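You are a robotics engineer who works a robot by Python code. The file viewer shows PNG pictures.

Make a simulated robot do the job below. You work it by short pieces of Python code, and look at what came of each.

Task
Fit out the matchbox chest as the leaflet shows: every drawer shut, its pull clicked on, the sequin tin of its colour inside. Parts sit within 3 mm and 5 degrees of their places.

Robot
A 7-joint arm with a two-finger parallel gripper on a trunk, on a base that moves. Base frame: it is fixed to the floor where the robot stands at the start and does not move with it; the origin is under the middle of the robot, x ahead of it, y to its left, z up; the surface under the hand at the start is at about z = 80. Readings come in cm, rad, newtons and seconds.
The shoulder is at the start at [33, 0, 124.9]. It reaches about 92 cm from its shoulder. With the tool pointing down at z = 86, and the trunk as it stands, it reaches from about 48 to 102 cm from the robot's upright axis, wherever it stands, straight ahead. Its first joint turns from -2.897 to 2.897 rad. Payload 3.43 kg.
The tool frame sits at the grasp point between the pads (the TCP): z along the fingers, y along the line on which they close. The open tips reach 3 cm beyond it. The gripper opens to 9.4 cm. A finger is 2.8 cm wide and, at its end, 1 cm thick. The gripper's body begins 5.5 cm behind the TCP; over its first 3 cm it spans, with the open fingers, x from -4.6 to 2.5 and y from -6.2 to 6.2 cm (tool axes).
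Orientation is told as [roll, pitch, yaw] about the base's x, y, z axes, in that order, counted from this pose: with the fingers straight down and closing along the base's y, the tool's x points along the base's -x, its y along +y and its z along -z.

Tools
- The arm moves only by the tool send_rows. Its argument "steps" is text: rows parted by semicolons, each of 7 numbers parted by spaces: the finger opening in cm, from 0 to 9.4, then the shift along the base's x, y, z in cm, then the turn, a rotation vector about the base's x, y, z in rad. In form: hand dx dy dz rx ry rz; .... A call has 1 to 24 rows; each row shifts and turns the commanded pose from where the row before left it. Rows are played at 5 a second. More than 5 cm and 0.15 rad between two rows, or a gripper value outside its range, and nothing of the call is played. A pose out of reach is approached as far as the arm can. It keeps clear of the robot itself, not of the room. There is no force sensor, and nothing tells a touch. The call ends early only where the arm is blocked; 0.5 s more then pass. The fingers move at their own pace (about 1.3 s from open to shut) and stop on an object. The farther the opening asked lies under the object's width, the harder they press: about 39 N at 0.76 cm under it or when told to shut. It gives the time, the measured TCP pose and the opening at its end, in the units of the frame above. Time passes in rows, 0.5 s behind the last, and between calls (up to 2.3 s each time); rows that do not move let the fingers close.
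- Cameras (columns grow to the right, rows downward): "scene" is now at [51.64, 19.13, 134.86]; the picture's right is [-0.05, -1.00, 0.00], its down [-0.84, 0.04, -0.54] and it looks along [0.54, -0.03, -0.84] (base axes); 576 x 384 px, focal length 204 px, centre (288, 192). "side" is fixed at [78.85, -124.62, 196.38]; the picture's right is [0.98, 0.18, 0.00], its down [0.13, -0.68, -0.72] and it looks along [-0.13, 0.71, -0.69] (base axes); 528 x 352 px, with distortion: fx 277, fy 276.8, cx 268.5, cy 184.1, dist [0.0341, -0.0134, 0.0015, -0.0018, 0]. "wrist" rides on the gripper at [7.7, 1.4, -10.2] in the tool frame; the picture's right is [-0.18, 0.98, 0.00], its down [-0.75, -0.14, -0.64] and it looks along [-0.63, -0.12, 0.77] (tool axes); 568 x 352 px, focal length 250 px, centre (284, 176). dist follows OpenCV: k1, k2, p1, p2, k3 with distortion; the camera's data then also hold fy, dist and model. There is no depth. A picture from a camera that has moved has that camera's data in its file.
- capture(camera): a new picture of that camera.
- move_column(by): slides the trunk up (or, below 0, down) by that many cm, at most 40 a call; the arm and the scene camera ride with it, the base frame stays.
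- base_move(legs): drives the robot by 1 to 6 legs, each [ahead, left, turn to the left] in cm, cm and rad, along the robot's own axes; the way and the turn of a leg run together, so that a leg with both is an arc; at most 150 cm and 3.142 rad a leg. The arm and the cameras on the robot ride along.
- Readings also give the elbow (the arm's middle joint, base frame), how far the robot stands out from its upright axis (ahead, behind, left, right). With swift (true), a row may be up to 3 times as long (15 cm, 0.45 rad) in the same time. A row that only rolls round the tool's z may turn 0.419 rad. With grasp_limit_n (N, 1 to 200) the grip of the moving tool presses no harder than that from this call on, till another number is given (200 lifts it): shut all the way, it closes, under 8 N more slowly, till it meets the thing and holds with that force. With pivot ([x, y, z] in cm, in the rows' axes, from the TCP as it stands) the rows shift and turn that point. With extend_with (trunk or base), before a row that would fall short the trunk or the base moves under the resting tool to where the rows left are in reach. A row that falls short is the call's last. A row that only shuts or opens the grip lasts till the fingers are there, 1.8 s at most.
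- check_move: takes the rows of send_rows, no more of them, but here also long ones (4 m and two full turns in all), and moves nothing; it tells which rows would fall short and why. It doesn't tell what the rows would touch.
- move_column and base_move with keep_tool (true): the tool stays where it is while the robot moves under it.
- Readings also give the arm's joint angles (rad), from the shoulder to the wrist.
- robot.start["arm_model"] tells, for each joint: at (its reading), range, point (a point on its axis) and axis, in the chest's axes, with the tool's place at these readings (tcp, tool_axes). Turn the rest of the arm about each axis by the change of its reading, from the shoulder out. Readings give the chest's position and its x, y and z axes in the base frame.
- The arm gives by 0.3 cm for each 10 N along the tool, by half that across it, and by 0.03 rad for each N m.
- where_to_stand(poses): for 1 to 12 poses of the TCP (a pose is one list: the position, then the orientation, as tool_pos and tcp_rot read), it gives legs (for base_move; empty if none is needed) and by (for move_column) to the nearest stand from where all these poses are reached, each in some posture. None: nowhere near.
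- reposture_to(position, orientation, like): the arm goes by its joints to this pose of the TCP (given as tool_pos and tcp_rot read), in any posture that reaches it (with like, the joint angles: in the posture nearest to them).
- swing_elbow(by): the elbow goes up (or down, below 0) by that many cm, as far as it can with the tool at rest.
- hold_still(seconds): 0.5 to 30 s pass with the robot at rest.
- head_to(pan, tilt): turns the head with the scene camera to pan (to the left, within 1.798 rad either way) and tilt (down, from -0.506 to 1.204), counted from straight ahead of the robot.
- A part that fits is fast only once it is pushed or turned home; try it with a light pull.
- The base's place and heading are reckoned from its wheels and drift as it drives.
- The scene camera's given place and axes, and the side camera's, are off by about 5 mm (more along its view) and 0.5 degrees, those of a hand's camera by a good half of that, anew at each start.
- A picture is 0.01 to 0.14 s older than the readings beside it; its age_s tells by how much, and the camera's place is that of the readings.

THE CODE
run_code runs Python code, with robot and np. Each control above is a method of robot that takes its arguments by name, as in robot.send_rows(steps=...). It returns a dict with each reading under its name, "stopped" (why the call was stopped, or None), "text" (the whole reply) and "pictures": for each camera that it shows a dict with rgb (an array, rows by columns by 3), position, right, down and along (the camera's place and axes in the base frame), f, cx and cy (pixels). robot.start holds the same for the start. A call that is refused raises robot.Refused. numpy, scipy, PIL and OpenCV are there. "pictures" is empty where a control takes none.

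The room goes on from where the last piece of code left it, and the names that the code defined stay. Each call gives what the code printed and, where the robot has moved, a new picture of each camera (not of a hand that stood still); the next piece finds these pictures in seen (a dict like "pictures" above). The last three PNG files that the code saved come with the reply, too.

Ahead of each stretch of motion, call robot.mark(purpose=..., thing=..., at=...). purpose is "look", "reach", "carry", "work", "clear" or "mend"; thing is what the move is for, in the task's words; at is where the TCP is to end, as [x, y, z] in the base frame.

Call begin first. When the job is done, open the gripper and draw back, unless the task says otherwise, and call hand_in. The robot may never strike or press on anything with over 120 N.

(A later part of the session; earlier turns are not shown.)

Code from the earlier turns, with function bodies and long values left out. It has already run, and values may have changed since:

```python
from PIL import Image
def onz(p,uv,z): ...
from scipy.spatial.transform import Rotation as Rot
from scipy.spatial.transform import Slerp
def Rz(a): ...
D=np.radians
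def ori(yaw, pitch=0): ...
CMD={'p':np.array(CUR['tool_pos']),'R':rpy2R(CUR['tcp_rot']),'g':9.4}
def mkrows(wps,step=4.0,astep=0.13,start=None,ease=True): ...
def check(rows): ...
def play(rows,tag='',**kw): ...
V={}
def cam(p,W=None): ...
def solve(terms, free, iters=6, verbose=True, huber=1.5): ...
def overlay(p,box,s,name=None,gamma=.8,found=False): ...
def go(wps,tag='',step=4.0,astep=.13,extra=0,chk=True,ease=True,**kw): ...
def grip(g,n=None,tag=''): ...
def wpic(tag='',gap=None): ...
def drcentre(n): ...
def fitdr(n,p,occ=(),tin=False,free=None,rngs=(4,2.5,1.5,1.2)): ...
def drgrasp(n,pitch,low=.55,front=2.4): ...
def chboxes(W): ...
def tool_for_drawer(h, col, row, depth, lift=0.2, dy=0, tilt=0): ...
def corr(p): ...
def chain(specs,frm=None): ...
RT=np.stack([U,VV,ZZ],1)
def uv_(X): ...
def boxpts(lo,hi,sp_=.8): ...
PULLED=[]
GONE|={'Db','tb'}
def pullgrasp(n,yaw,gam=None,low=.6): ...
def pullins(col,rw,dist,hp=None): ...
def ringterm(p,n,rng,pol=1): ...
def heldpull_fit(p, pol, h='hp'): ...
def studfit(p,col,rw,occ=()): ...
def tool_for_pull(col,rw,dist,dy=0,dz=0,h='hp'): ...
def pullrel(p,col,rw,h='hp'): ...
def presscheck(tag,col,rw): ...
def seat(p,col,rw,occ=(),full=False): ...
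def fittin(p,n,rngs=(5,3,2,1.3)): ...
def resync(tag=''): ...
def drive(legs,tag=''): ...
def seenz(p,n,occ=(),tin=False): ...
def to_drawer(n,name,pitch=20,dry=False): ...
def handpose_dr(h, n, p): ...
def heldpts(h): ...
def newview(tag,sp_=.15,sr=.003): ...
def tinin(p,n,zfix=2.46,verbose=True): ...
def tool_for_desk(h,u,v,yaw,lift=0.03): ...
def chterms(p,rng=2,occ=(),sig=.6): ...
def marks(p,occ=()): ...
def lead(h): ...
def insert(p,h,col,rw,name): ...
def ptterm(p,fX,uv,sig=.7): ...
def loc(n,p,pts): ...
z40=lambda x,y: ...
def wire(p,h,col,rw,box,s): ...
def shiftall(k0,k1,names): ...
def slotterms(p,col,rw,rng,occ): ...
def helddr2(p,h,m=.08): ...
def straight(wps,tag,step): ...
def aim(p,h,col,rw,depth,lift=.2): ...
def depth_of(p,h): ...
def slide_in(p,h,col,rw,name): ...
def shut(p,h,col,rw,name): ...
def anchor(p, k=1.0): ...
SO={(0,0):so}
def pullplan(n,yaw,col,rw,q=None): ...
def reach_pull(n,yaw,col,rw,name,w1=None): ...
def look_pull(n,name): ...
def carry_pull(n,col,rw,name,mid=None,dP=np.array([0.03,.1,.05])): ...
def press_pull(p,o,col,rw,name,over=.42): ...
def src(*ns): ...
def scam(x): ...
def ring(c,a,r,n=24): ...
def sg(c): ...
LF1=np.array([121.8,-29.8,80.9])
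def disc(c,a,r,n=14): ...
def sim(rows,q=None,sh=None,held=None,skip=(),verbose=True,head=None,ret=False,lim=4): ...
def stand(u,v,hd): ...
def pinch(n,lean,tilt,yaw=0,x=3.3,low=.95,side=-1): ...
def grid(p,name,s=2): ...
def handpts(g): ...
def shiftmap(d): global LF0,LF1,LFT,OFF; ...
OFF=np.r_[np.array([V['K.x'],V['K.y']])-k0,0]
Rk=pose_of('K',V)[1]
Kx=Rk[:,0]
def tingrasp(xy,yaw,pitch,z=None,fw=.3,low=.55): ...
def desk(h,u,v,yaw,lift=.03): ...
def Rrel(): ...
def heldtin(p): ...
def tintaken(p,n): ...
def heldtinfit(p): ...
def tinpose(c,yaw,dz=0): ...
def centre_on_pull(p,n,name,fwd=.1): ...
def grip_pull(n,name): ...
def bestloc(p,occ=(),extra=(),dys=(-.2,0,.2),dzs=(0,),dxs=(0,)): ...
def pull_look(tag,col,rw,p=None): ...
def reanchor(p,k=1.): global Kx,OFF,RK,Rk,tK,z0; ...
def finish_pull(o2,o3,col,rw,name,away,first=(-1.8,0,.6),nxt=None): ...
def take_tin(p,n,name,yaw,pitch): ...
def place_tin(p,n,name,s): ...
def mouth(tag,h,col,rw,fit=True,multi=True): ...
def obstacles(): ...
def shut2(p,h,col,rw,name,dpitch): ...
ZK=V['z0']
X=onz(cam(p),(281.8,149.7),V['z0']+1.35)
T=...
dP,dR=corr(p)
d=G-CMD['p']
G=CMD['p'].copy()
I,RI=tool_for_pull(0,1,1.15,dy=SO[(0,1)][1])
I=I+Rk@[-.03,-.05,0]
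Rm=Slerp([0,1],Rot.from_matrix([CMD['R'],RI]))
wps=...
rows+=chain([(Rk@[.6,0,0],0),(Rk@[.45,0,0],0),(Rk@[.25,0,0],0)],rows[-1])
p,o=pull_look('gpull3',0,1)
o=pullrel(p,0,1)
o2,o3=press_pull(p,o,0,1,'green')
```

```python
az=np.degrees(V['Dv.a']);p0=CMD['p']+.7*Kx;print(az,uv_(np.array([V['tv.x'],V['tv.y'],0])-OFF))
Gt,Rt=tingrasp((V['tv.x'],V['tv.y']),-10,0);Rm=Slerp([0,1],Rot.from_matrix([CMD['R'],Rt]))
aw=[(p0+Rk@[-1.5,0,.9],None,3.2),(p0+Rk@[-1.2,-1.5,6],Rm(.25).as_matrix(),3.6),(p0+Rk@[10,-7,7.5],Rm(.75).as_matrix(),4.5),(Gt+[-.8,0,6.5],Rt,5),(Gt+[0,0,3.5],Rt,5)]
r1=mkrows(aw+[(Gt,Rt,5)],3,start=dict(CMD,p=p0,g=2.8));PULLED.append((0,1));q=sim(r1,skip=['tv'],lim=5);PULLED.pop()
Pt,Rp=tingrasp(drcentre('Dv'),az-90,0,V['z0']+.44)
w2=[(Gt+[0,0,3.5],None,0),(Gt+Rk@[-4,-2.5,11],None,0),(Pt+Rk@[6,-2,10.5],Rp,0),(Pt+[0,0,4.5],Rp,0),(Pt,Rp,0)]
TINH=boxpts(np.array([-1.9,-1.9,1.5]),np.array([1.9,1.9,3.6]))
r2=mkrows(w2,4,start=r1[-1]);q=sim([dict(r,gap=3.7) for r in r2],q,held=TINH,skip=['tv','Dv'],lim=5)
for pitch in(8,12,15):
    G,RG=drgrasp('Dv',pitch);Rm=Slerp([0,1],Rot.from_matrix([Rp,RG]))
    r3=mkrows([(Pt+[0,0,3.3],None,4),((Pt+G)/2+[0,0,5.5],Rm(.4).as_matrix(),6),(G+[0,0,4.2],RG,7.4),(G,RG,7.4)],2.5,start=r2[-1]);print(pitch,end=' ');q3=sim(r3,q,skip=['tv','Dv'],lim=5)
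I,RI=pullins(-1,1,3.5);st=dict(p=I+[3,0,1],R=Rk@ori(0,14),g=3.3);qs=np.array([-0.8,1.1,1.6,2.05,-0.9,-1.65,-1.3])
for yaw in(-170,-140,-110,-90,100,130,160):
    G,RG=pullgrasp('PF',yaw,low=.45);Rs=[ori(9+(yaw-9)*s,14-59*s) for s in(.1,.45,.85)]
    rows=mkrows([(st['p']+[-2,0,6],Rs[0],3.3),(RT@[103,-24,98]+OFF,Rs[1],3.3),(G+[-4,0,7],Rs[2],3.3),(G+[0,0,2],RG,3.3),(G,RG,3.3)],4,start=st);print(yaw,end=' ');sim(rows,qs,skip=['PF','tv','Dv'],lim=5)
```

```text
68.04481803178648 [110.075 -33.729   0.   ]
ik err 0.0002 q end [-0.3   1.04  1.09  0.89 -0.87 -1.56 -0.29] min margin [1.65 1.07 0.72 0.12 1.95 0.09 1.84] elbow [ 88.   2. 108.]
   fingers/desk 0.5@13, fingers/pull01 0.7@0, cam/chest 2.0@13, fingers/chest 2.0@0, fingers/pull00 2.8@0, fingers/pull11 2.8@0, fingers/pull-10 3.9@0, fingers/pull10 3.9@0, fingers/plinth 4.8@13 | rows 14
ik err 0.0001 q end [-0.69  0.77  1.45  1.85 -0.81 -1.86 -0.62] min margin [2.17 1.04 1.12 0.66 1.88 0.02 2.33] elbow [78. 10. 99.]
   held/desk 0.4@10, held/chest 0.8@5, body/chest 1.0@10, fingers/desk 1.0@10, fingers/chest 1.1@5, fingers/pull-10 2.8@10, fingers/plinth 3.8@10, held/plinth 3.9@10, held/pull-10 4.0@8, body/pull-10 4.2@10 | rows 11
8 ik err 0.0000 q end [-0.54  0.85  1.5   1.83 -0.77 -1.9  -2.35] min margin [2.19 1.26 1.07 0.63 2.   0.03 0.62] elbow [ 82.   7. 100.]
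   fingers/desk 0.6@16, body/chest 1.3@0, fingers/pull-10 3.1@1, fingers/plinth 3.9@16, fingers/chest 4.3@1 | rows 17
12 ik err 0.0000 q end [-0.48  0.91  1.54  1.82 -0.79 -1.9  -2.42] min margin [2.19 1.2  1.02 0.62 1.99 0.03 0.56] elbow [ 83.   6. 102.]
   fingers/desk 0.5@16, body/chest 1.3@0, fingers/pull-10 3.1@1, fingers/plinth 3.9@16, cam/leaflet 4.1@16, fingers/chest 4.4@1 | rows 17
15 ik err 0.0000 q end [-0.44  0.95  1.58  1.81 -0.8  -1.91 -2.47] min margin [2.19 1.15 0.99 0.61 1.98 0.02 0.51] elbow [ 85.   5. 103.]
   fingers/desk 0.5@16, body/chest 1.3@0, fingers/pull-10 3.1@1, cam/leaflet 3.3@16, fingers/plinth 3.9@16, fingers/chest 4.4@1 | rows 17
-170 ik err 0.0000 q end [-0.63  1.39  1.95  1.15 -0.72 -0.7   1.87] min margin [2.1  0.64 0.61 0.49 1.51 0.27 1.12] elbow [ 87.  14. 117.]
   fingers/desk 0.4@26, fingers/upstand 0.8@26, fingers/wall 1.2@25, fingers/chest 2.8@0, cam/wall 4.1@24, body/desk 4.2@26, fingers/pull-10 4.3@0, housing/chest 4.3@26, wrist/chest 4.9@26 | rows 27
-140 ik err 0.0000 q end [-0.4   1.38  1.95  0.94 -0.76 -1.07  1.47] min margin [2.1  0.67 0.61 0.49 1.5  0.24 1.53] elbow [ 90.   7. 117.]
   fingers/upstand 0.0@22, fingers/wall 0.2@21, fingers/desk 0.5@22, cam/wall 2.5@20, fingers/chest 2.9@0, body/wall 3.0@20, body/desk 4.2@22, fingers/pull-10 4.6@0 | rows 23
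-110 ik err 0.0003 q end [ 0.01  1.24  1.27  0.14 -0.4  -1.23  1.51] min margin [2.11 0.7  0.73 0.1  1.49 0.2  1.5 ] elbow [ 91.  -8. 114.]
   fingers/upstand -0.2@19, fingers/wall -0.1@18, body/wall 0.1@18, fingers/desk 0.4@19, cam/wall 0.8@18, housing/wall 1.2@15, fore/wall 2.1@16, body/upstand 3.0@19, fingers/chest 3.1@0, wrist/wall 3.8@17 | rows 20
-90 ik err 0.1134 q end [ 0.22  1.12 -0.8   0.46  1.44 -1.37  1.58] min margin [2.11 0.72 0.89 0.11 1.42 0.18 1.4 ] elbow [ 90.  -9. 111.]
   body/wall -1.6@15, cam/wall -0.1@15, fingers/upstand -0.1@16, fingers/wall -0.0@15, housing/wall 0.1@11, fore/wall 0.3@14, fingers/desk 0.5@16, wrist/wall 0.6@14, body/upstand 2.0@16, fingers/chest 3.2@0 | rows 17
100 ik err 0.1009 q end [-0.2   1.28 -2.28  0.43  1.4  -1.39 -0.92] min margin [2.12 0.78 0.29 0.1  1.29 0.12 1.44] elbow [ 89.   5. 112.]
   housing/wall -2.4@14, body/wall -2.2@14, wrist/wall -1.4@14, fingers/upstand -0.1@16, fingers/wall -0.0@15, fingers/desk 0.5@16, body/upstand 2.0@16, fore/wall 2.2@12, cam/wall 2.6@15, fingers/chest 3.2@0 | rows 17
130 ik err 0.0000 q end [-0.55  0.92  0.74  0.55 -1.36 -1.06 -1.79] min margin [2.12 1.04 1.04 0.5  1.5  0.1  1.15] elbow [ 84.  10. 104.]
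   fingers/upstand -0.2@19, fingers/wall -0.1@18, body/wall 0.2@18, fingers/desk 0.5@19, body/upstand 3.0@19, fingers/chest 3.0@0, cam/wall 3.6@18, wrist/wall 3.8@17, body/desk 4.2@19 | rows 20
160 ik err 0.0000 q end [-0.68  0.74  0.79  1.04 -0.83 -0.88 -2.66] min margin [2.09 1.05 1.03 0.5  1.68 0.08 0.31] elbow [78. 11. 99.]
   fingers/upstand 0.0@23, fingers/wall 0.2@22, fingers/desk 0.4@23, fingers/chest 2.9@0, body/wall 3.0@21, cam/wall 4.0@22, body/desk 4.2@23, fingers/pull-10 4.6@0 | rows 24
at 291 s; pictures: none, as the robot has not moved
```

```python
Gt,Rt=tingrasp((V['tv.x'],V['tv.y']),0,0);Rm=Slerp([0,1],Rot.from_matrix([CMD['R'],Rt]))
aw=lambda p0:[(p0+Rk@[-1.3,-1.5,6.2],Rm(.25).as_matrix(),3.6),(p0+Rk@[10,-7,7.8],Rm(.75).as_matrix(),4.5),(Gt+[-.8,0,6.8],Rt,5),(Gt+[0,0,3.7],Rt,5)]
p=finish_pull(o2,o3,0,1,'green',aw,first=(-1.6,0,.9),nxt=('purple sequin tin',Gt))
fittin(p,'tv');overlay(p,(150,40,450,240),4.5,'a.png',gamma=.8)
```

```text
t 291.3 pos [95.27, -8.66, 90.47] rot [-0.006, -0.784, 0.159] gap 1.64 stopped None 
 q [-1.213, 0.869, 1.822, 2.391, -0.152, -1.646, -1.152] elbow [69.09, 20.61, 100.1] base [23.08, -3.27, -0.018] chest [55.79, -4.17, 124.84]
 err [ 0.164 -0.084  0.106] [-0.005  0.004 -0.004] rows 2
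t 292.0 pos [95.3, -8.65, 90.44] rot [-0.006, -0.784, 0.16] gap 2.8 stopped None 
 q [-1.213, 0.867, 1.822, 2.391, -0.15, -1.646, -1.152] elbow [69.09, 20.61, 100.1] base [23.09, -3.27, -0.018] chest [55.81, -4.17, 124.84]
 err [ 0.194 -0.074  0.076] [-0.005  0.004 -0.003] rows 1
pic 142 camtool [  7.897   1.424 -10.284] fused-cmd [0.052 0.033 0.064] [-0.006  0.004 -0.   ]
[(np.int64(312), 338, np.float64(0.6)), (np.int64(310), 338, np.float64(0.61)), (np.int64(310), 338, np.float64(0.61))]
loc n 338 rms 0.6
v142.x=-0.081(0.008)  v142.rx=0.002(0.000)  v142.y=0.030(0.009)  v142.ry=-0.001(0.001)  v142.z=0.016(0.006)  v142.rz=-0.001(0.001)
pull foot vs seat [-0.028  0.056  0.001] 50 0.61
ik err 0.0002 q end [-0.31  1.05  1.02  0.97 -0.84 -1.66 -0.47] min margin [1.65 1.1  0.72 0.12 2.01 0.04 1.84] elbow [ 88.   3. 108.]
   fingers/pull01 0.7@0, fingers/chest 2.1@0, fingers/tv 2.4@12, fingers/pull00 2.8@0, fingers/pull11 2.8@0, fingers/pull-10 3.9@0, fingers/pull10 3.9@0 | rows 13
t 295.3 pos [116.16, -15.64, 88.21] rot [-0.007, 0.004, -0.004] gap 4.92 stopped None 
 q [-0.349, 1.15, 1.244, 0.932, -1.052, -1.562, -0.524] elbow [89.64, 3.8, 110.74] base [23.09, -3.27, -0.018] chest [55.85, -4.2, 124.89]
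 err [ 0.094 -0.119  0.091] [-0.007  0.004 -0.004] rows 13
pic 143 camtool [  7.776   1.398 -10.109] fused-cmd [0.062 0.035 0.054] [-0.006  0.004 -0.003]
tv 61 0.72 [116.07 -15.52] -> 116.07 -15.58
at 295 s; pictures: scene, wrist, side, b.png, a.png
```

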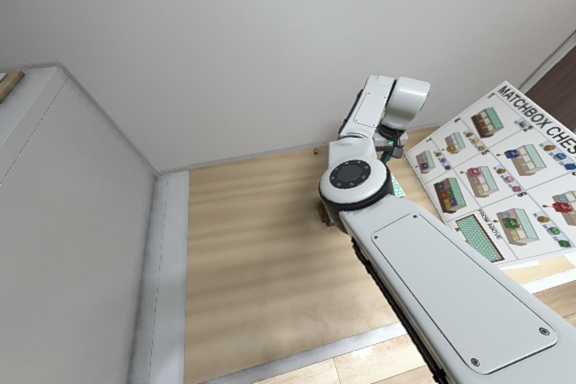

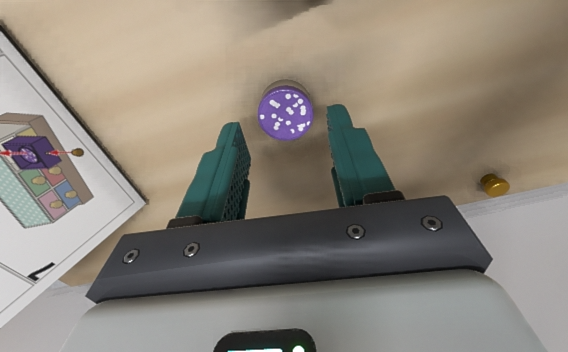

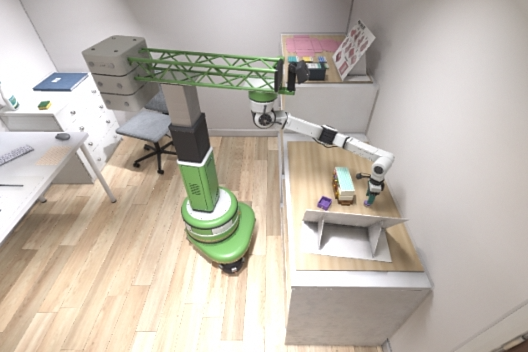

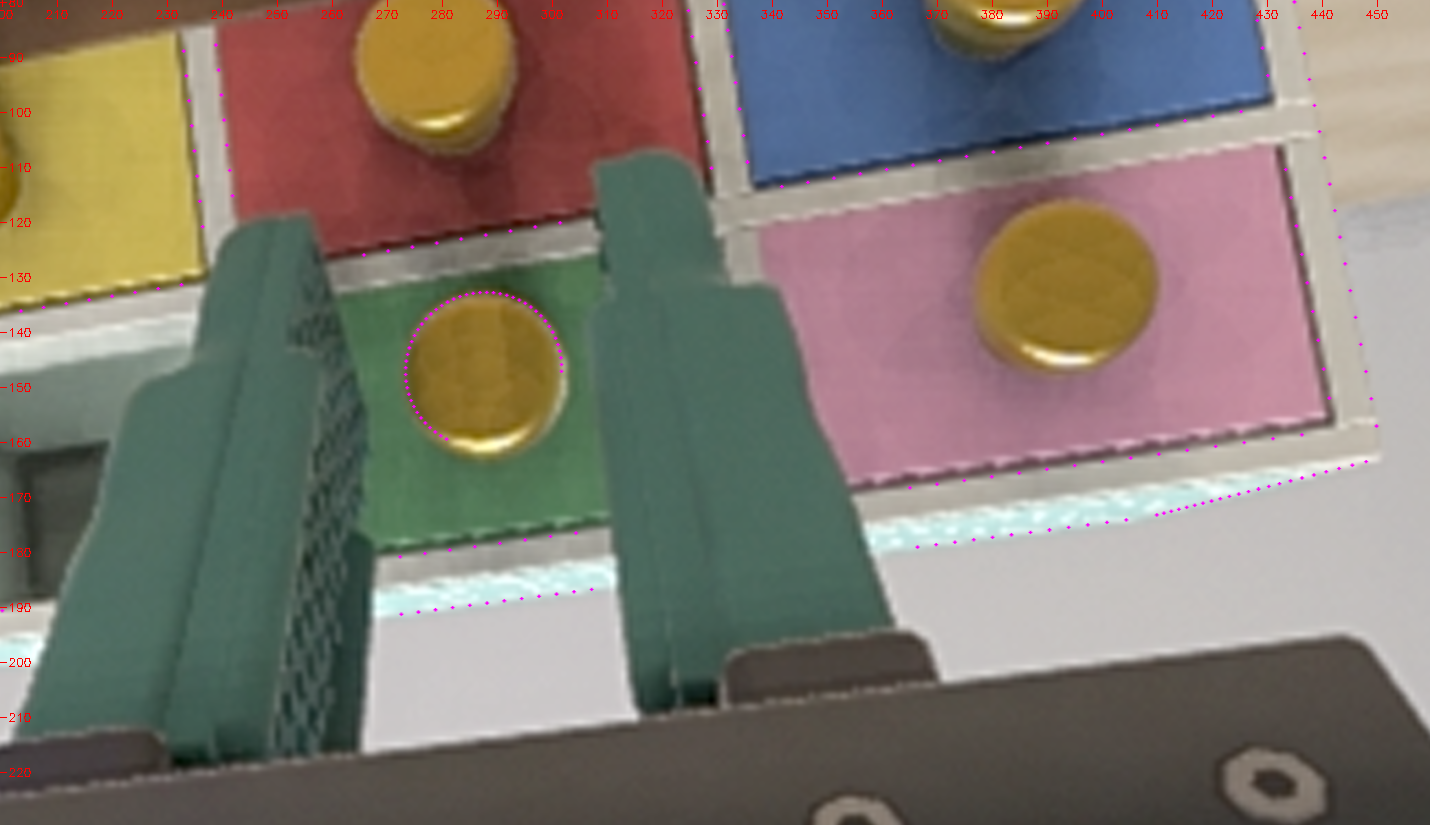

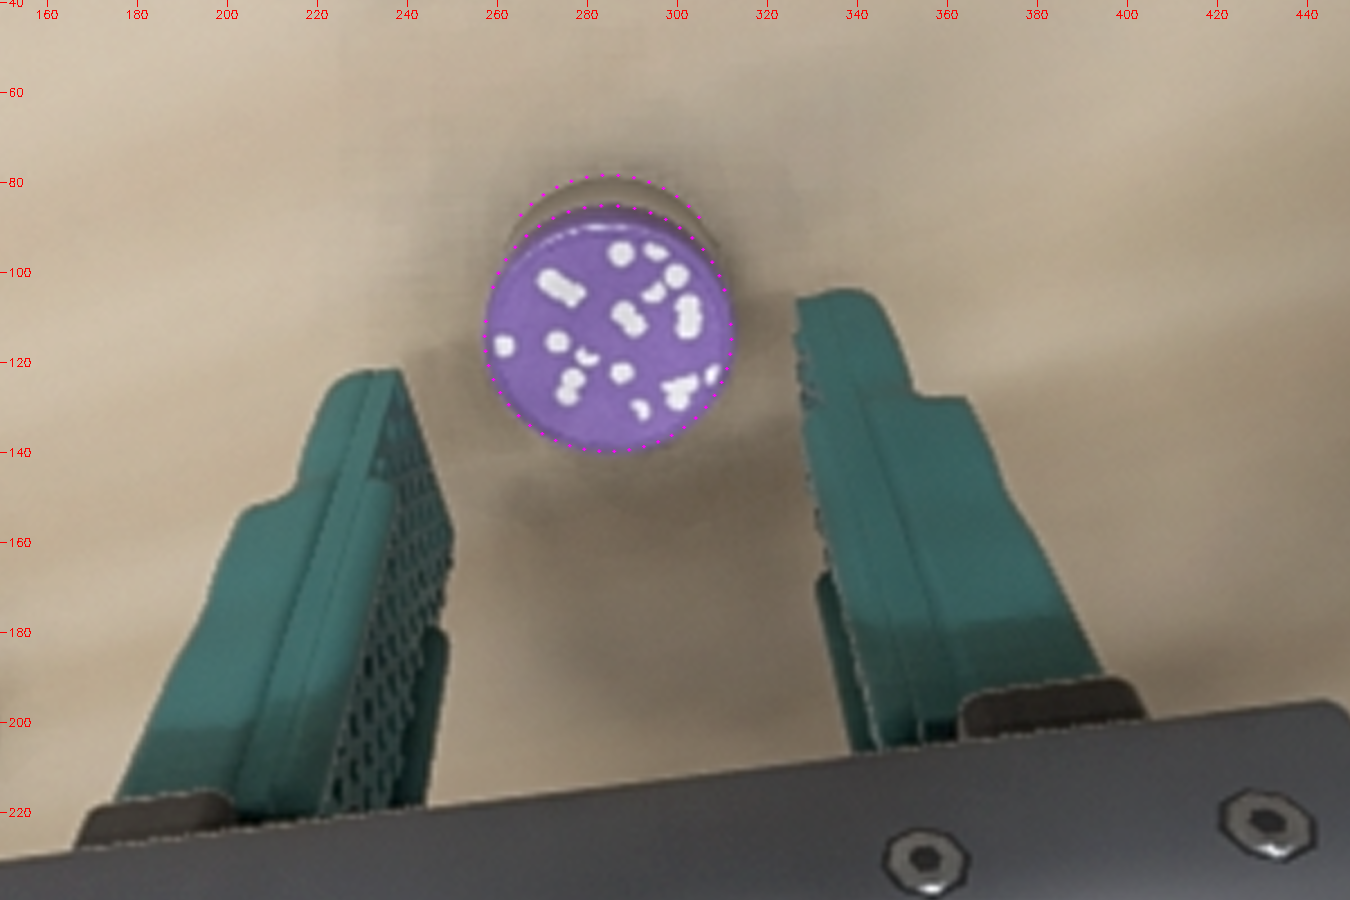

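```python
c=cam(p);X=onz(c,(496.5,186),V['z0']+1.4);print('PF',X,V['PF.x'],V['PF.y'],uv_(X-OFF));print('leaflet corner',onz(c,(148,202.5),V['z0'])-OFF,LF1)
V['PF.x'],V['PF.y']=X[:2]
p=take_tin(p,'tv','purple',0,0)
Gt=CMD['p'].copy();Pt,Rp=tinpose(drcentre('Dv'),np.degrees(V['Dv.a'])-90);Rm=Slerp([0,1],Rot.from_matrix([CMD['R'],Rp]))
w2=[(Gt+[0,-.3,2.5],None,0),(RT@[103.5,-39.6,0]+OFF+[0,0,Gt[2]+5],Rm(.2).as_matrix(),0),(RT@[92,-39.4,0]+OFF+[0,0,Gt[2]+5],Rm(.7).as_matrix(),0),(Pt+[0,0,3.7],Rp,0)]
q,best,_,_=sim([dict(r,gap=3.7) for r in mkrows(w2,3.5)],held=TINH,lim=6,ret=True)
assert min(v[0] for k,v in best.items() if k[1] in('chest','leaflet'))>1.4
robot.mark(purpose='carry',thing='purple sequin tin',at=list(Pt))
go(w2,'vtin3',step=3.5)
p=wpic('vtin3');fitdr('Dv',p,heldtin(p));heldtinfit(p);overlay(p,(190,30,390,190),6,'a.png');sim([dict(p=Pt,R=Rp,g=4)],skip=['Dv'],lim=6)
```

```text
PF [126.014   1.022  82.269] 126.03409873046994 1.4359922312522126 [122.712 -19.136  82.269]
leaflet corner [121.965 -29.966  80.869] [121.8 -29.8  80.9]
t 296.2 pos [116.05, -15.68, 84.6] rot [-0.007, 0.004, -0.004] gap 4.92 stopped None 
 q [-0.328, 1.107, 1.243, 0.867, -1.021, -1.501, -0.492] elbow [88.81, 3.06, 109.33] base [23.09, -3.27, -0.018] chest [55.86, -4.2, 124.89]
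 err [ 0.046 -0.07   0.181] [-0.007  0.004 -0.004] rows 3
pic 144 camtool [  7.647   1.398 -10.2  ] fused-cmd [0.078 0.082 0.131] [-0.006  0.004 -0.003]
tv 63 0.62 [116.07 -15.58] -> 116.1 -15.61
tin top in tool [-0.03  -0.067  1.712]
t 297.8 pos [116.09, -15.65, 84.61] rot [-0.007, 0.006, 0.004] gap 3.68 stopped None 
 q [-0.328, 1.107, 1.241, 0.866, -1.021, -1.501, -0.496] elbow [88.81, 3.06, 109.33] base [23.09, -3.27, -0.018] chest [55.86, -4.2, 124.89]
 err [ 0.086 -0.04   0.191] [-0.007  0.006  0.004] rows 1
pic 145 camtool [  7.804   1.52  -10.094] fused-cmd [0.068 0.123 0.119] [-0.005  0.006  0.004]
htin.x=-0.002(0.017)  htin.y=-0.001(0.010)  htin.z=1.643(0.031)
ik err 0.0001 q end [-0.65  0.98  1.53  1.88 -1.01 -1.77 -0.77] min margin [2.21 1.03 1.04 0.68 1.82 0.23 2.19] elbow [ 83.  12. 104.]
   held/Dv 1.0@9, fingers/Dv 1.6@9, held/desk 2.1@0, fingers/desk 2.7@0, fingers/chest 2.8@3, body/chest 3.0@9, fingers/pull-10 3.3@9, held/plinth 4.0@2, held/pull-10 4.0@9, held/chest 4.1@2 | rows 10
t 300.4 pos [92.66, -19.68, 88.8] rot [-0.009, 0.002, -0.386] gap 3.68 stopped None 
 q [-0.663, 1.007, 1.545, 1.878, -1.042, -1.747, -0.785] elbow [83.06, 11.74, 105.15] base [23.09, -3.27, -0.018] chest [55.85, -4.2, 124.94]
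 err [-0.097 -0.055  0.177] [-0.008  0.005 -0.003] rows 10
pic 146 camtool [  7.531   1.498 -10.169] fused-cmd [0.033 0.036 0.124] [-0.007  0.005 -0.002]
Dv n 72 rms 0.27
Dv.x=91.500(0.012)  Dv.y=-22.843(0.008)  Dv.a=1.197(0.003)
htin.x=-0.009(0.017)  htin.y=0.002(0.009)  htin.z=1.659(0.031)
ik err 0.0000 q end [-0.67  0.96  1.61  1.83 -0.97 -1.69 -0.76] min margin [2.19 1.2  0.96 0.73 1.89 0.32 2.25] elbow [ 82.  12. 104.]
   body/chest 1.0@0, fingers/desk 1.1@0, fingers/pull-10 2.6@0, fingers/plinth 3.8@0, fingers/chest 3.8@0, body/pull-10 4.2@0, body/pull01 5.8@0 | rows 1
at 300 s; pictures: scene, wrist, side, a.png
```

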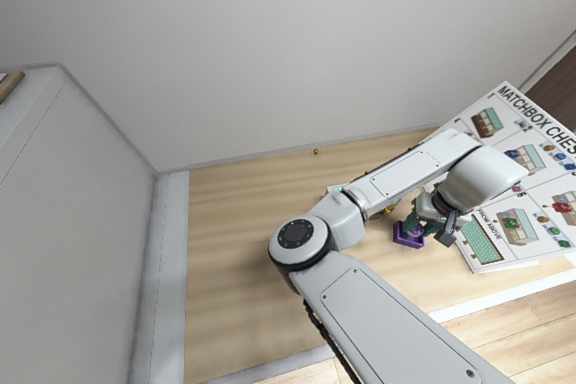

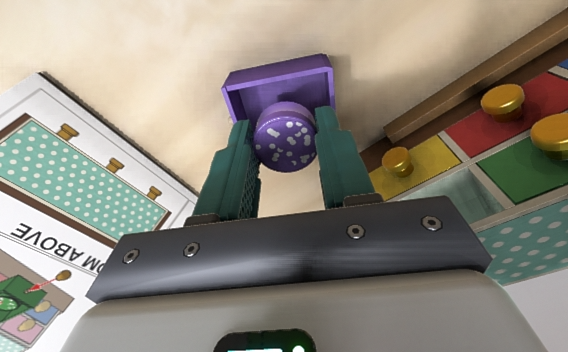

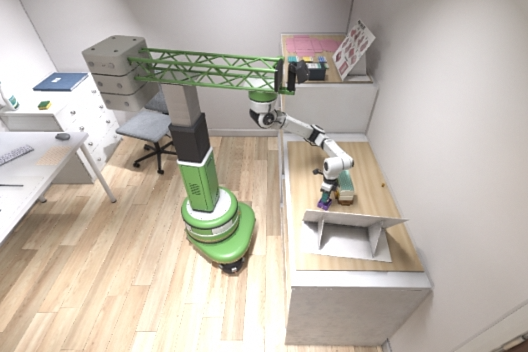

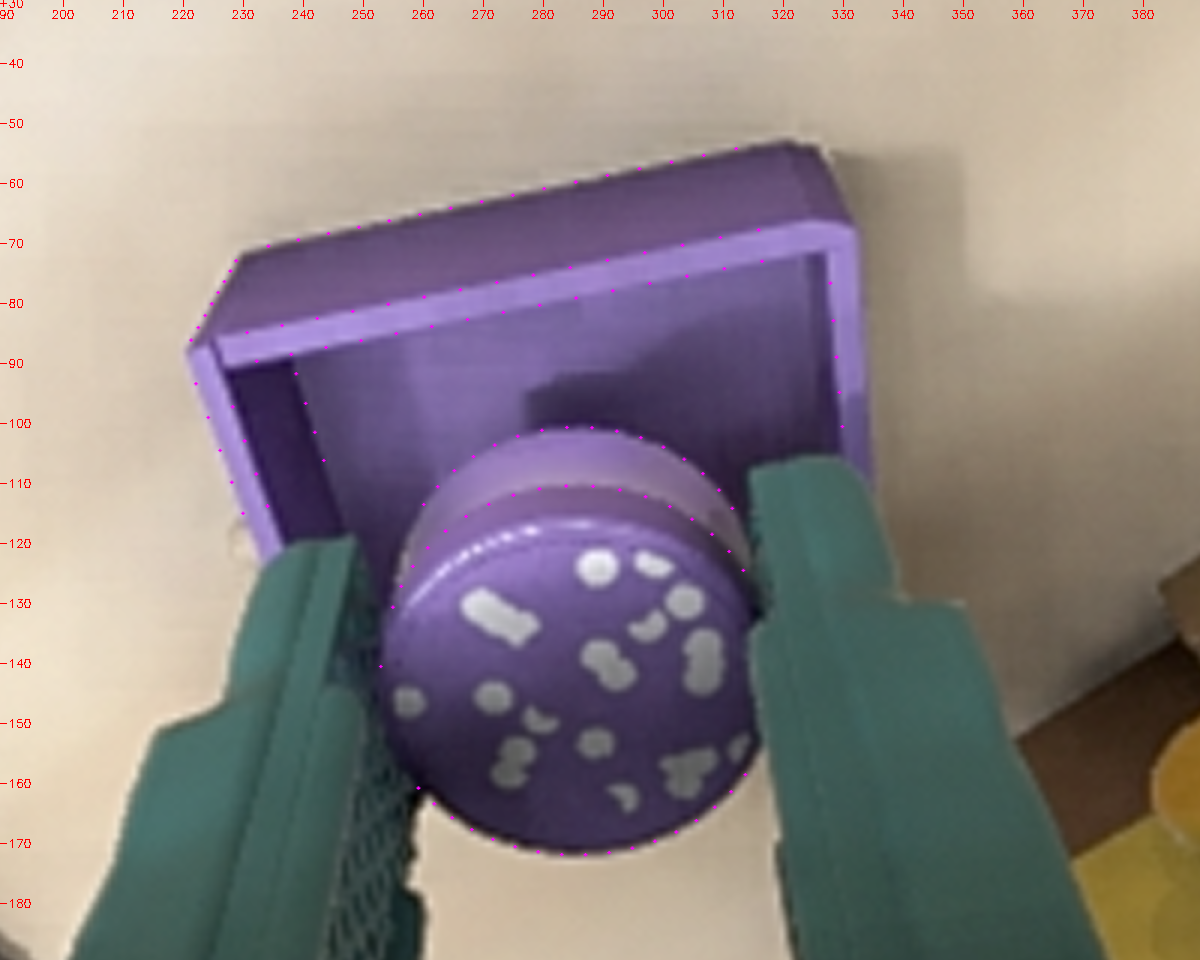

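```python
p,o=place_tin(p,'Dv','purple',-90);overlay(p,(190,70,390,220),6,'b.png')
assert np.abs(o[:2]).max()<.13 and o[2]<2.56
robot.mark(purpose='clear',thing='purple sequin tin',at=list(CMD['p']+[0,0,3.3]))
grip(4.0)
p=to_drawer('Dv','purple',16)
```

```text
centre [ 92.742 -19.72   80.819] target [ 92.699 -19.754  84.766] shift [-0.058 -0.129 -3.858]
t 301.6 pos [92.65, -19.89, 84.92] rot [0.002, -0.002, -0.371] gap 3.68 stopped None 
 q [-0.674, 0.958, 1.6, 1.829, -0.969, -1.695, -0.77] elbow [81.91, 11.29, 103.55] base [23.09, -3.27, -0.018] chest [55.85, -4.2, 124.94]
 err [-0.049 -0.136  0.154] [-0.006  0.002  0.001] rows 4
pic 147 camtool [  7.658   1.636 -10.092] fused-cmd [0.041 0.037 0.092] [-0.004  0.004  0.002]
Dv n 84 rms 0.56
Dv.x=91.496(0.010)  Dv.y=-22.819(0.008)  Dv.a=1.196(0.003)
tin in drawer [-0.002  0.003  2.409]
t 302.2 pos [92.67, -19.89, 84.88] rot [0.0, -0.002, -0.371] gap 3.97 stopped None 
 q [-0.674, 0.958, 1.6, 1.827, -0.969, -1.695, -0.768] elbow [81.91, 11.29, 103.55] base [23.09, -3.27, -0.018] chest [55.85, -4.2, 124.94]
 err [-0.029 -0.136  0.114] [-0.007  0.003  0.001] rows 1
ik err 0.0000 q end [-0.43  0.98  1.6   1.8  -0.82 -1.9  -2.51] min margin [2.21 1.15 0.97 0.62 1.86 0.03 0.47] elbow [ 85.   5. 104.]
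   fingers/desk 0.5@16, body/chest 1.4@0, fingers/pull-10 2.8@0, cam/leaflet 2.9@16, fingers/plinth 3.9@16, fingers/chest 3.9@0 | rows 17
t 306.0 pos [91.71, -22.65, 84.93] rot [-0.004, -0.282, 1.198] gap 7.35 stopped None 
 q [-0.387, 1.169, 1.749, 1.773, -1.007, -1.737, -2.646] elbow [88.79, 4.66, 109.67] base [23.09, -3.27, -0.018] chest [55.78, -4.29, 124.8]
 err [ 0.131 -0.042  0.241] [ 0.001 -0.005  0.   ] rows 17
pic 148 camtool [  7.833   1.456 -10.032] fused-cmd [0.076 0.007 0.111] [ 0.002 -0.003  0.   ]
Dv n 108 rms 0.51
Dv.x=91.480(0.008)  Dv.y=-22.941(0.008)  Dv.a=1.195(0.003)
148 tin off centre [-0.05  0.01] top 2.47 27 0.63
at 306 s; pictures: scene, wrist, side, b.png, a.png
```

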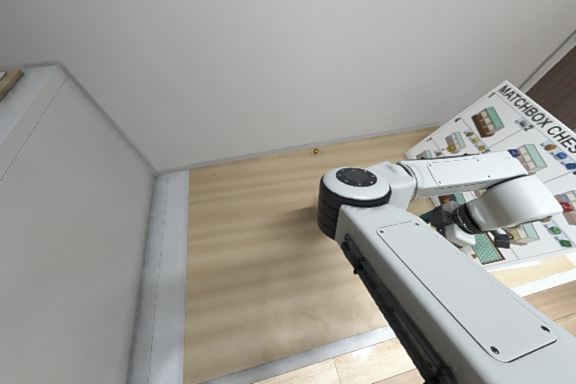

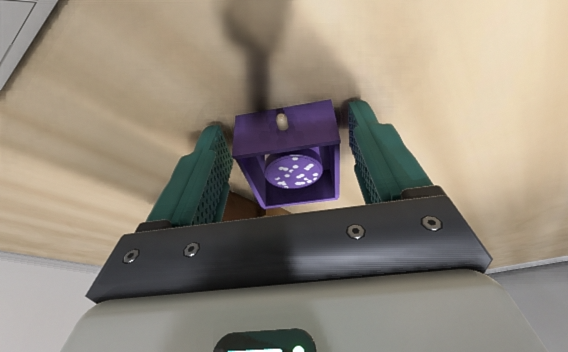

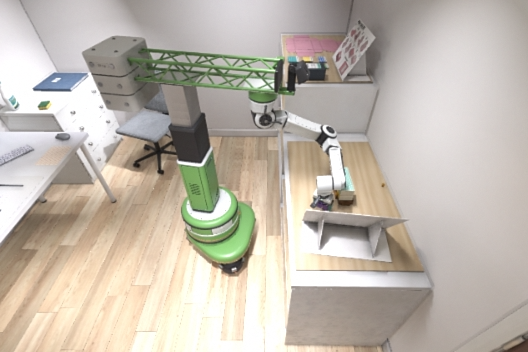

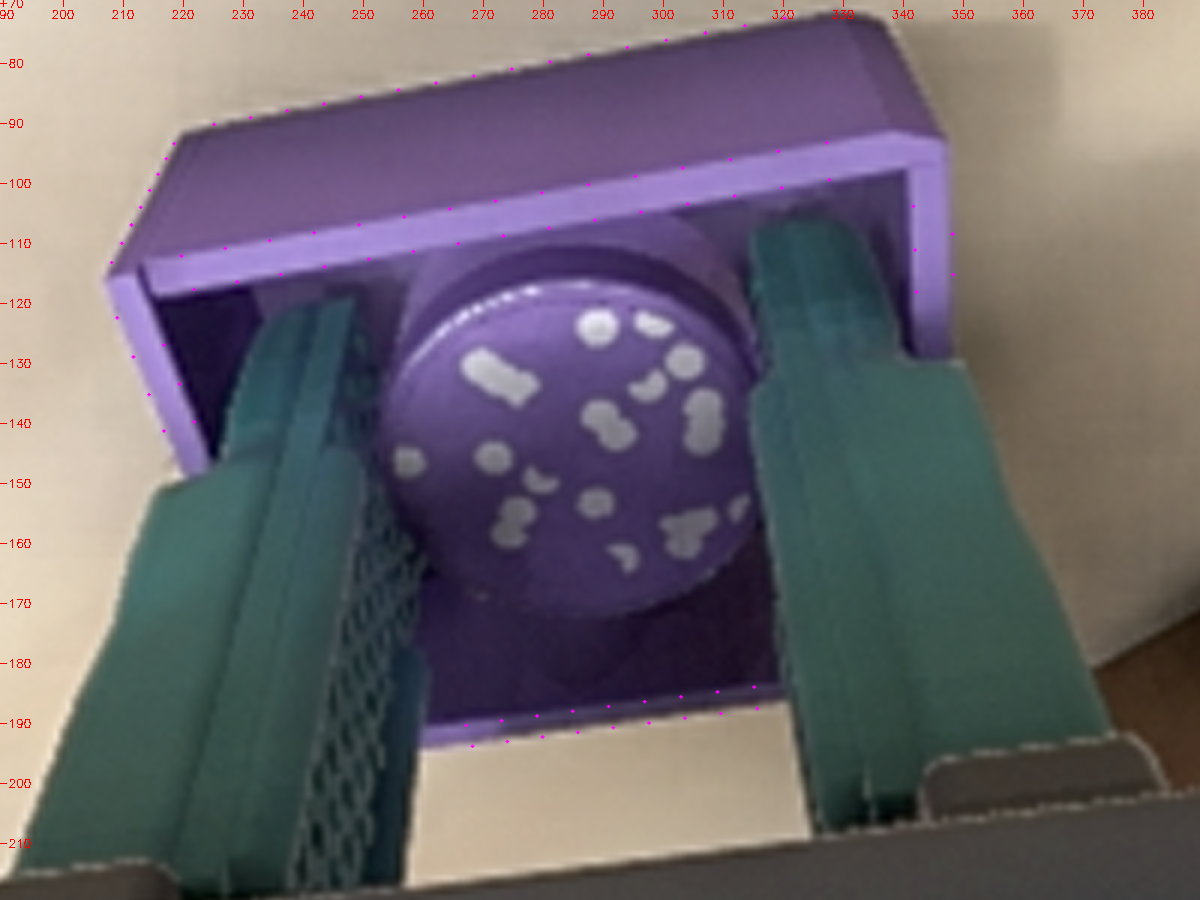

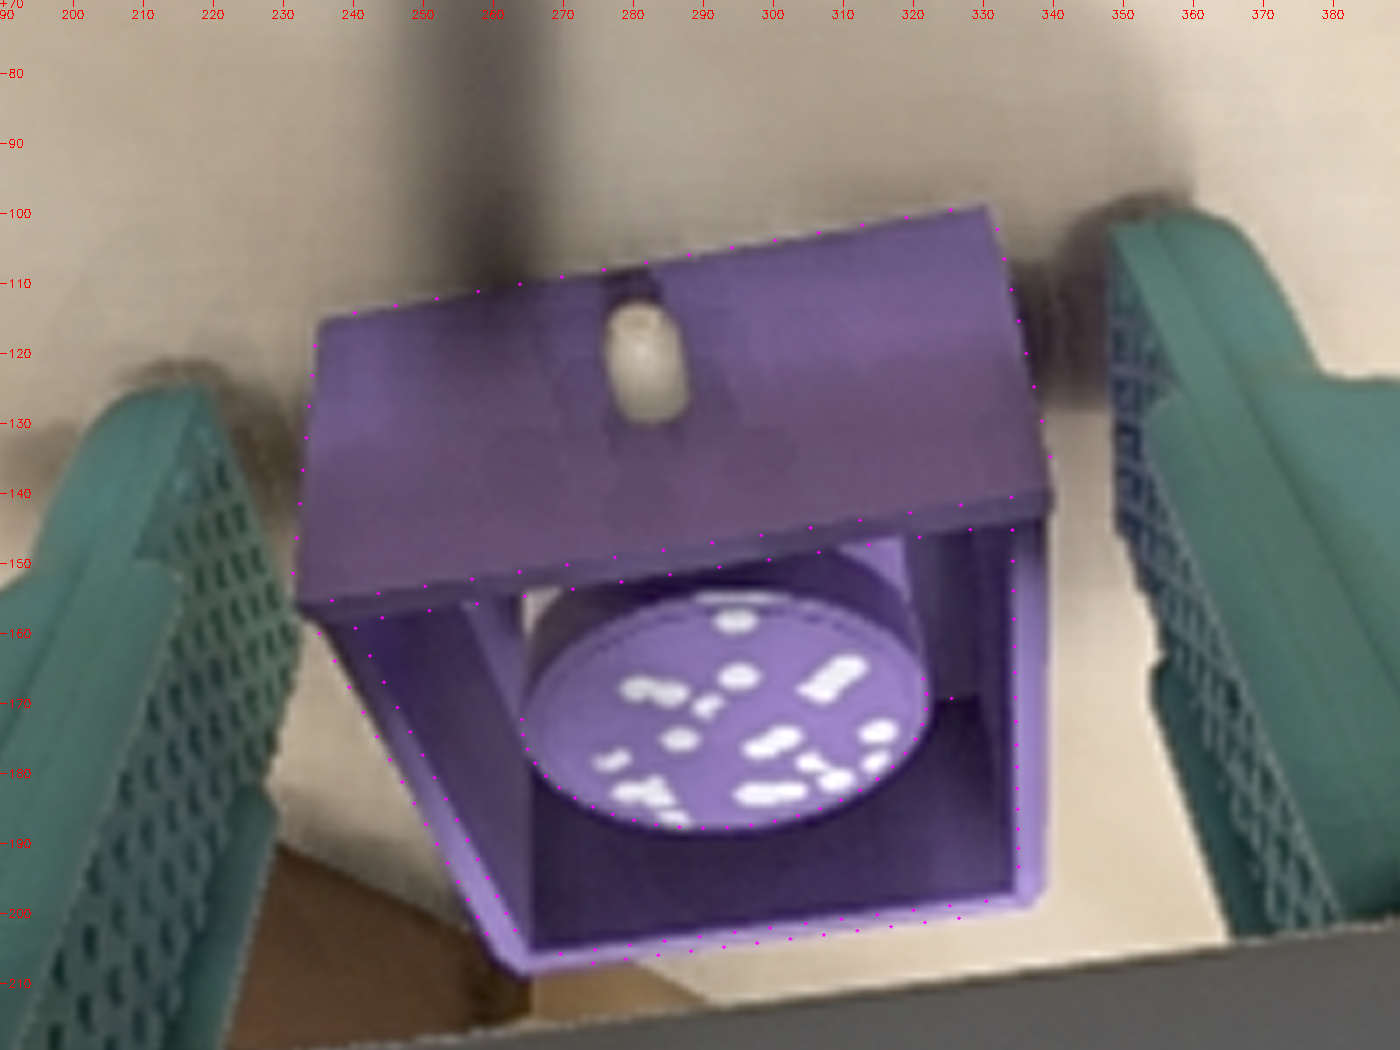

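```python
handpose_dr('hv','Dv',p);grip(0,14);GONE.add('Dv');p=wpic('vdr2');fitdr('hv',p,(),True,rngs=(2,1.5,1.2));tinin(p,'hv')
G=CMD['p'].copy();A,RA=tool_for_drawer('hv',-1,1,-.45,lift=.22);A=A+Rk@[-.05,-.05,-.04]
Rm=Slerp([0,1],Rot.from_matrix([CMD['R'],RA]));print(Rk.T@(A-G))
wps=[(G+Rk@[-.3,.2,1.6],Rm(.03).as_matrix(),0),(G+Rk@[-1.0,3.5,5.8],Rm(.5).as_matrix(),0),(A+Rk@[-2.2,0,.05],RA,0)]
rows=mkrows(wps,2.0,.08);rows+=chain([(Rk@[.9,0,-.05],0),(Rk@[.85,0,0],0),(Rk@[.45,0,0],0)],rows[-1])
q,best,_,Q=sim([dict(r,gap=5.8) for r in rows],held=heldpts('hv'),lim=4,ret=True);c=check(rows);print(c)
assert c=='every row is in reach' and best[('held','pull-10')][0]>1.1 and len(rows)<=24 and best[('cam','leaflet')][0]>2
robot.mark(purpose='carry',thing='purple drawer',at=list(A+4.4*Kx))
play(rows,'vmouth')
p=mouth('vmouth','hv',-1,1);tinin(p,'hv');overlay(p,(200,60,540,250),4.2,'a.png',gamma=.7);Image.fromarray(wire(p,'hv',-1,1,(220,130,370,225),9)).save('b.png')
```

```text
hv.x=1.427(0.000)  hv.y=0.020(0.000)  hv.z=3.725(0.000)  hv.a=0.000(0.000)  hv.b=0.282(0.000)  hv.c=0.000(0.000)
t 308.1 pos [91.68, -22.65, 84.95] rot [-0.002, -0.282, 1.198] gap 5.77 stopped None 
 q [-0.387, 1.168, 1.747, 1.773, -1.007, -1.738, -2.644] elbow [88.41, 4.75, 109.81] base [23.09, -3.27, -0.018] chest [55.77, -4.29, 124.81]
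 err [ 0.101 -0.042  0.261] [ 0.002 -0.003  0.001] rows 1
pic 149 camtool [  7.836   1.463 -10.04 ] fused-cmd [0.06  0.    0.128] [ 0.002 -0.001  0.   ]
hv n 83 rms 0.39
hv.x=1.436(0.016)  hv.y=0.011(0.009)  hv.z=3.736(0.025)  hv.a=-0.001(0.002)  hv.b=0.281(0.002)  hv.c=0.000(0.002)
149 tin off centre [-0.03  0.04] top 2.47 28 0.76
[2.412 6.947 6.982]
ik err 0.0002 q end [-0.67  1.47  1.85  2.11 -1.05 -1.41 -1.69] min margin [2.19 0.69 0.7  0.39 1.81 0.25 0.37] elbow [ 87.  16. 120.]
   held/chest 0.5@17, held/desk 1.0@0, held/pull-10 1.4@15, fingers/desk 1.8@0, held/plinth 2.5@0, held/pull01 2.6@17, held/pull00 3.0@17, fingers/pull01 3.1@17, cam/leaflet 3.7@0 | rows 18
every row is in reach
t 312.2 pos [92.89, -15.47, 91.71] rot [-0.007, -0.274, 0.159] gap 5.77 stopped None 
 q [-0.686, 1.461, 1.843, 2.11, -1.052, -1.41, -1.677] elbow [86.93, 15.97, 119.9] base [23.09, -3.27, -0.018] chest [55.82, -4.12, 124.98]
 err [ 0.009 -0.1    0.039] [-0.007  0.006  0.   ] rows 18
pic 150 camtool [  7.637   1.539 -10.177] fused-cmd [0.048 0.052 0.065] [-0.007  0.004  0.001]
hv n 92 rms 0.33
hv.x=1.434(0.016)  hv.y=0.012(0.009)  hv.z=3.740(0.023)  hv.a=0.000(0.002)  hv.b=0.281(0.002)  hv.c=-0.000(0.002)
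[(np.int64(178), 199, np.float64(0.74)), (np.int64(178), 199, np.float64(0.74)), (np.int64(178), 199, np.float64(0.75))]
loc n 199 rms 0.74
v150.x=-0.005(0.030)  v150.rx=0.003(0.001)  v150.y=0.034(0.015)  v150.ry=-0.000(0.002)  v150.z=-0.003(0.017)  v150.rz=-0.003(0.002)
slot pts 76 0.93
back [-0.461  0.005  0.21 ]
front [-7.217  0.015  0.241]
ang (yaw,pitch,roll deg) [-0.089  0.261 -0.257]
cmd-seen [-0.055 -0.078 -0.062]
150 tin off centre [-0.07  0.03] top 2.47 28 1.19
at 312 s; pictures: scene, wrist, side, a.png, b.png
```

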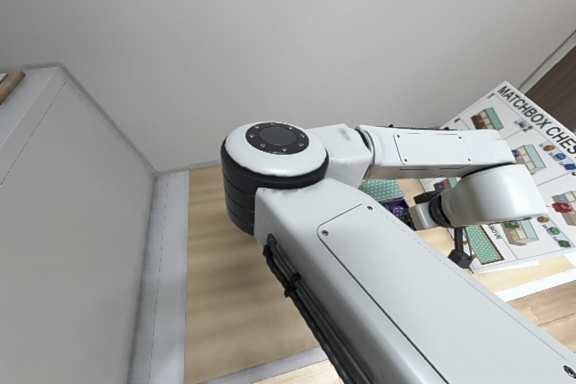

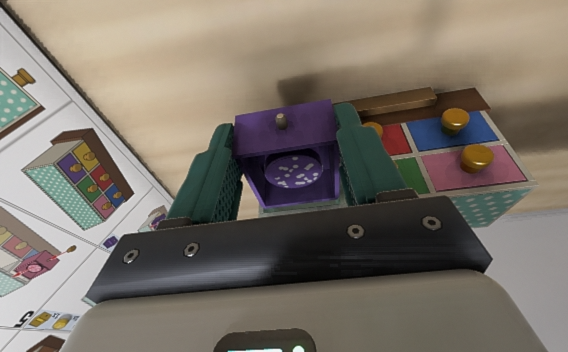

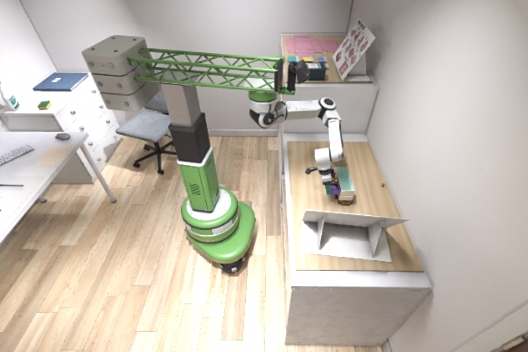

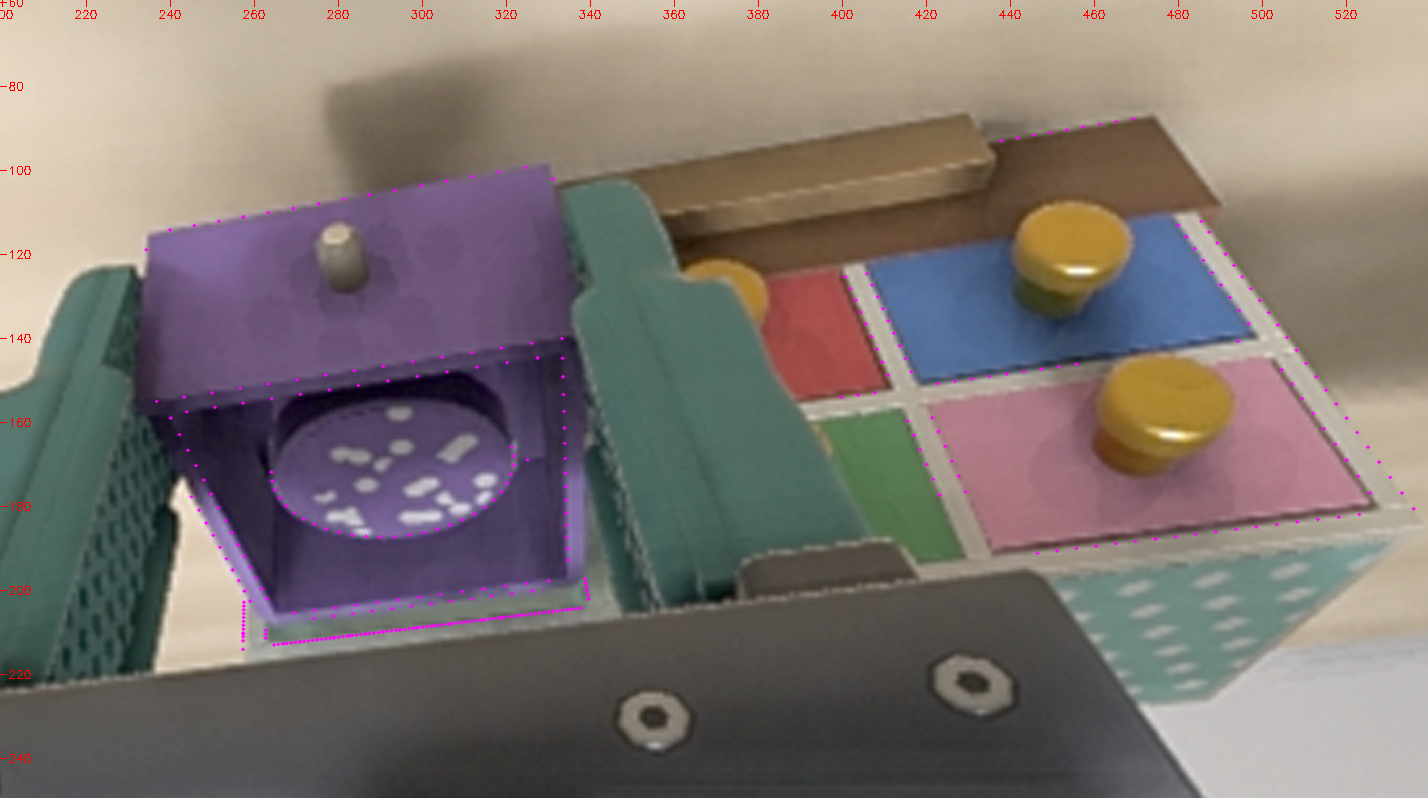

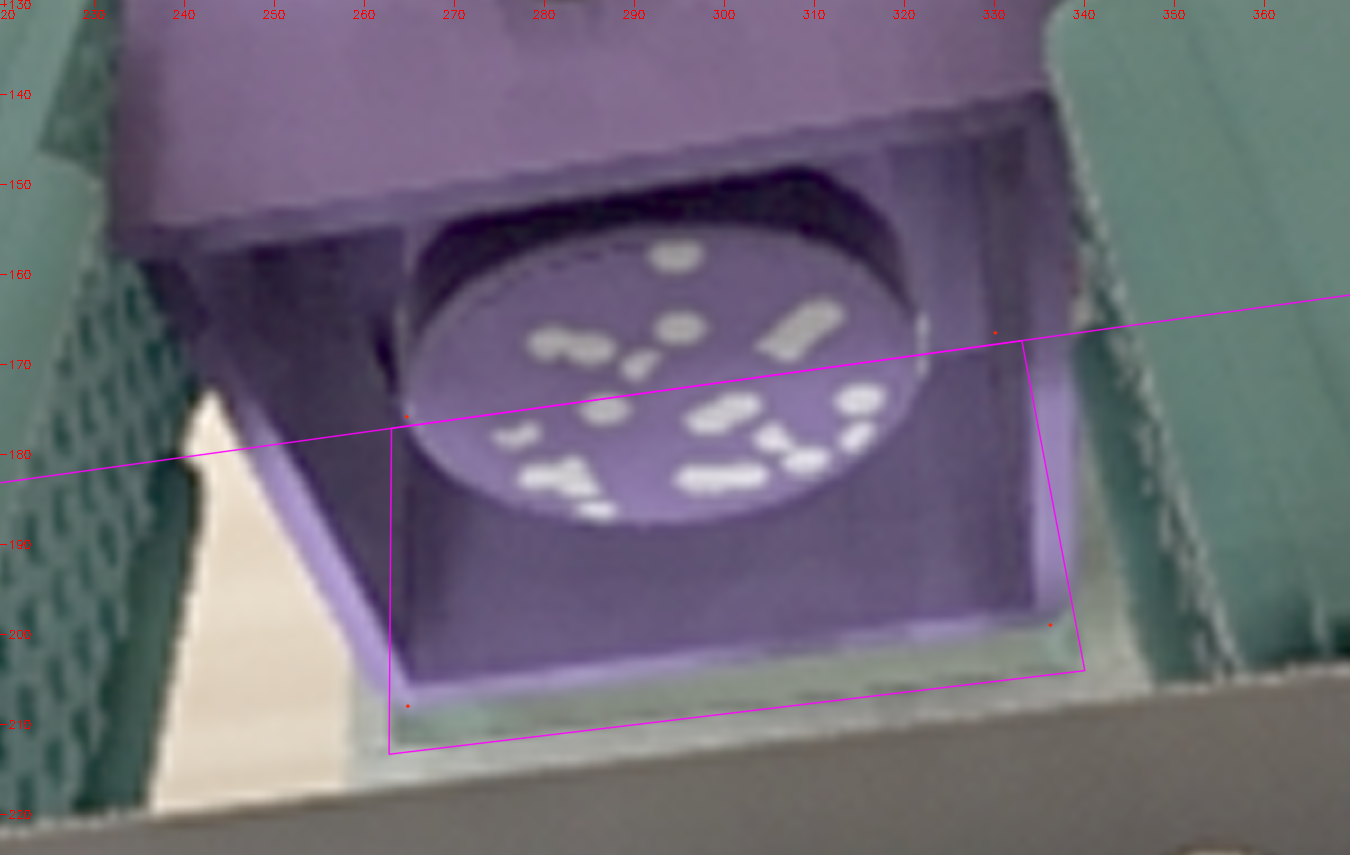

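```python
robot.mark(purpose='work',thing='purple drawer',at=list(CMD['p']+4.5*Kx))
play(chain([(Rk@[.35,0,-.02],0),(Rk@[.3,0,0],0),(Rk@[.2,0,0],0)]),'vmouth3')
p=mouth('vmouth3','hv',-1,1,fit=False);Image.fromarray(wire(p,'hv',-1,1,(220,130,370,225),9)).save('b.png')
```

```text
t 313.2 pos [93.71, -15.31, 91.69] rot [-0.007, -0.274, 0.157] gap 5.77 stopped None 
 q [-0.684, 1.471, 1.847, 2.086, -1.063, -1.391, -1.658] elbow [86.92, 15.83, 120.22] base [23.09, -3.27, -0.018] chest [55.82, -4.13, 124.95]
 err [-0.011 -0.072  0.039] [-0.007  0.006 -0.002] rows 3
pic 151 camtool [  7.719   1.425 -10.064] fused-cmd [0.02  0.038 0.025] [-0.007  0.005 -0.001]
[(np.int64(165), 178, np.float64(0.67)), (np.int64(179), 184, np.float64(0.42)), (np.int64(179), 184, np.float64(0.4))]
loc n 184 rms 0.41
v151.x=-0.020(0.041)  v151.rx=-0.000(0.001)  v151.y=0.046(0.022)  v151.ry=-0.001(0.002)  v151.z=0.066(0.022)  v151.rz=-0.002(0.002)
slot pts 69 0.36
back [ 0.345 -0.01   0.218]
front [-6.41   0.009  0.251]
ang (yaw,pitch,roll deg) [-0.162  0.276 -0.421]
cmd-seen [-0.013 -0.083 -0.092]
at 313 s; pictures: scene, wrist, side, b.png
```

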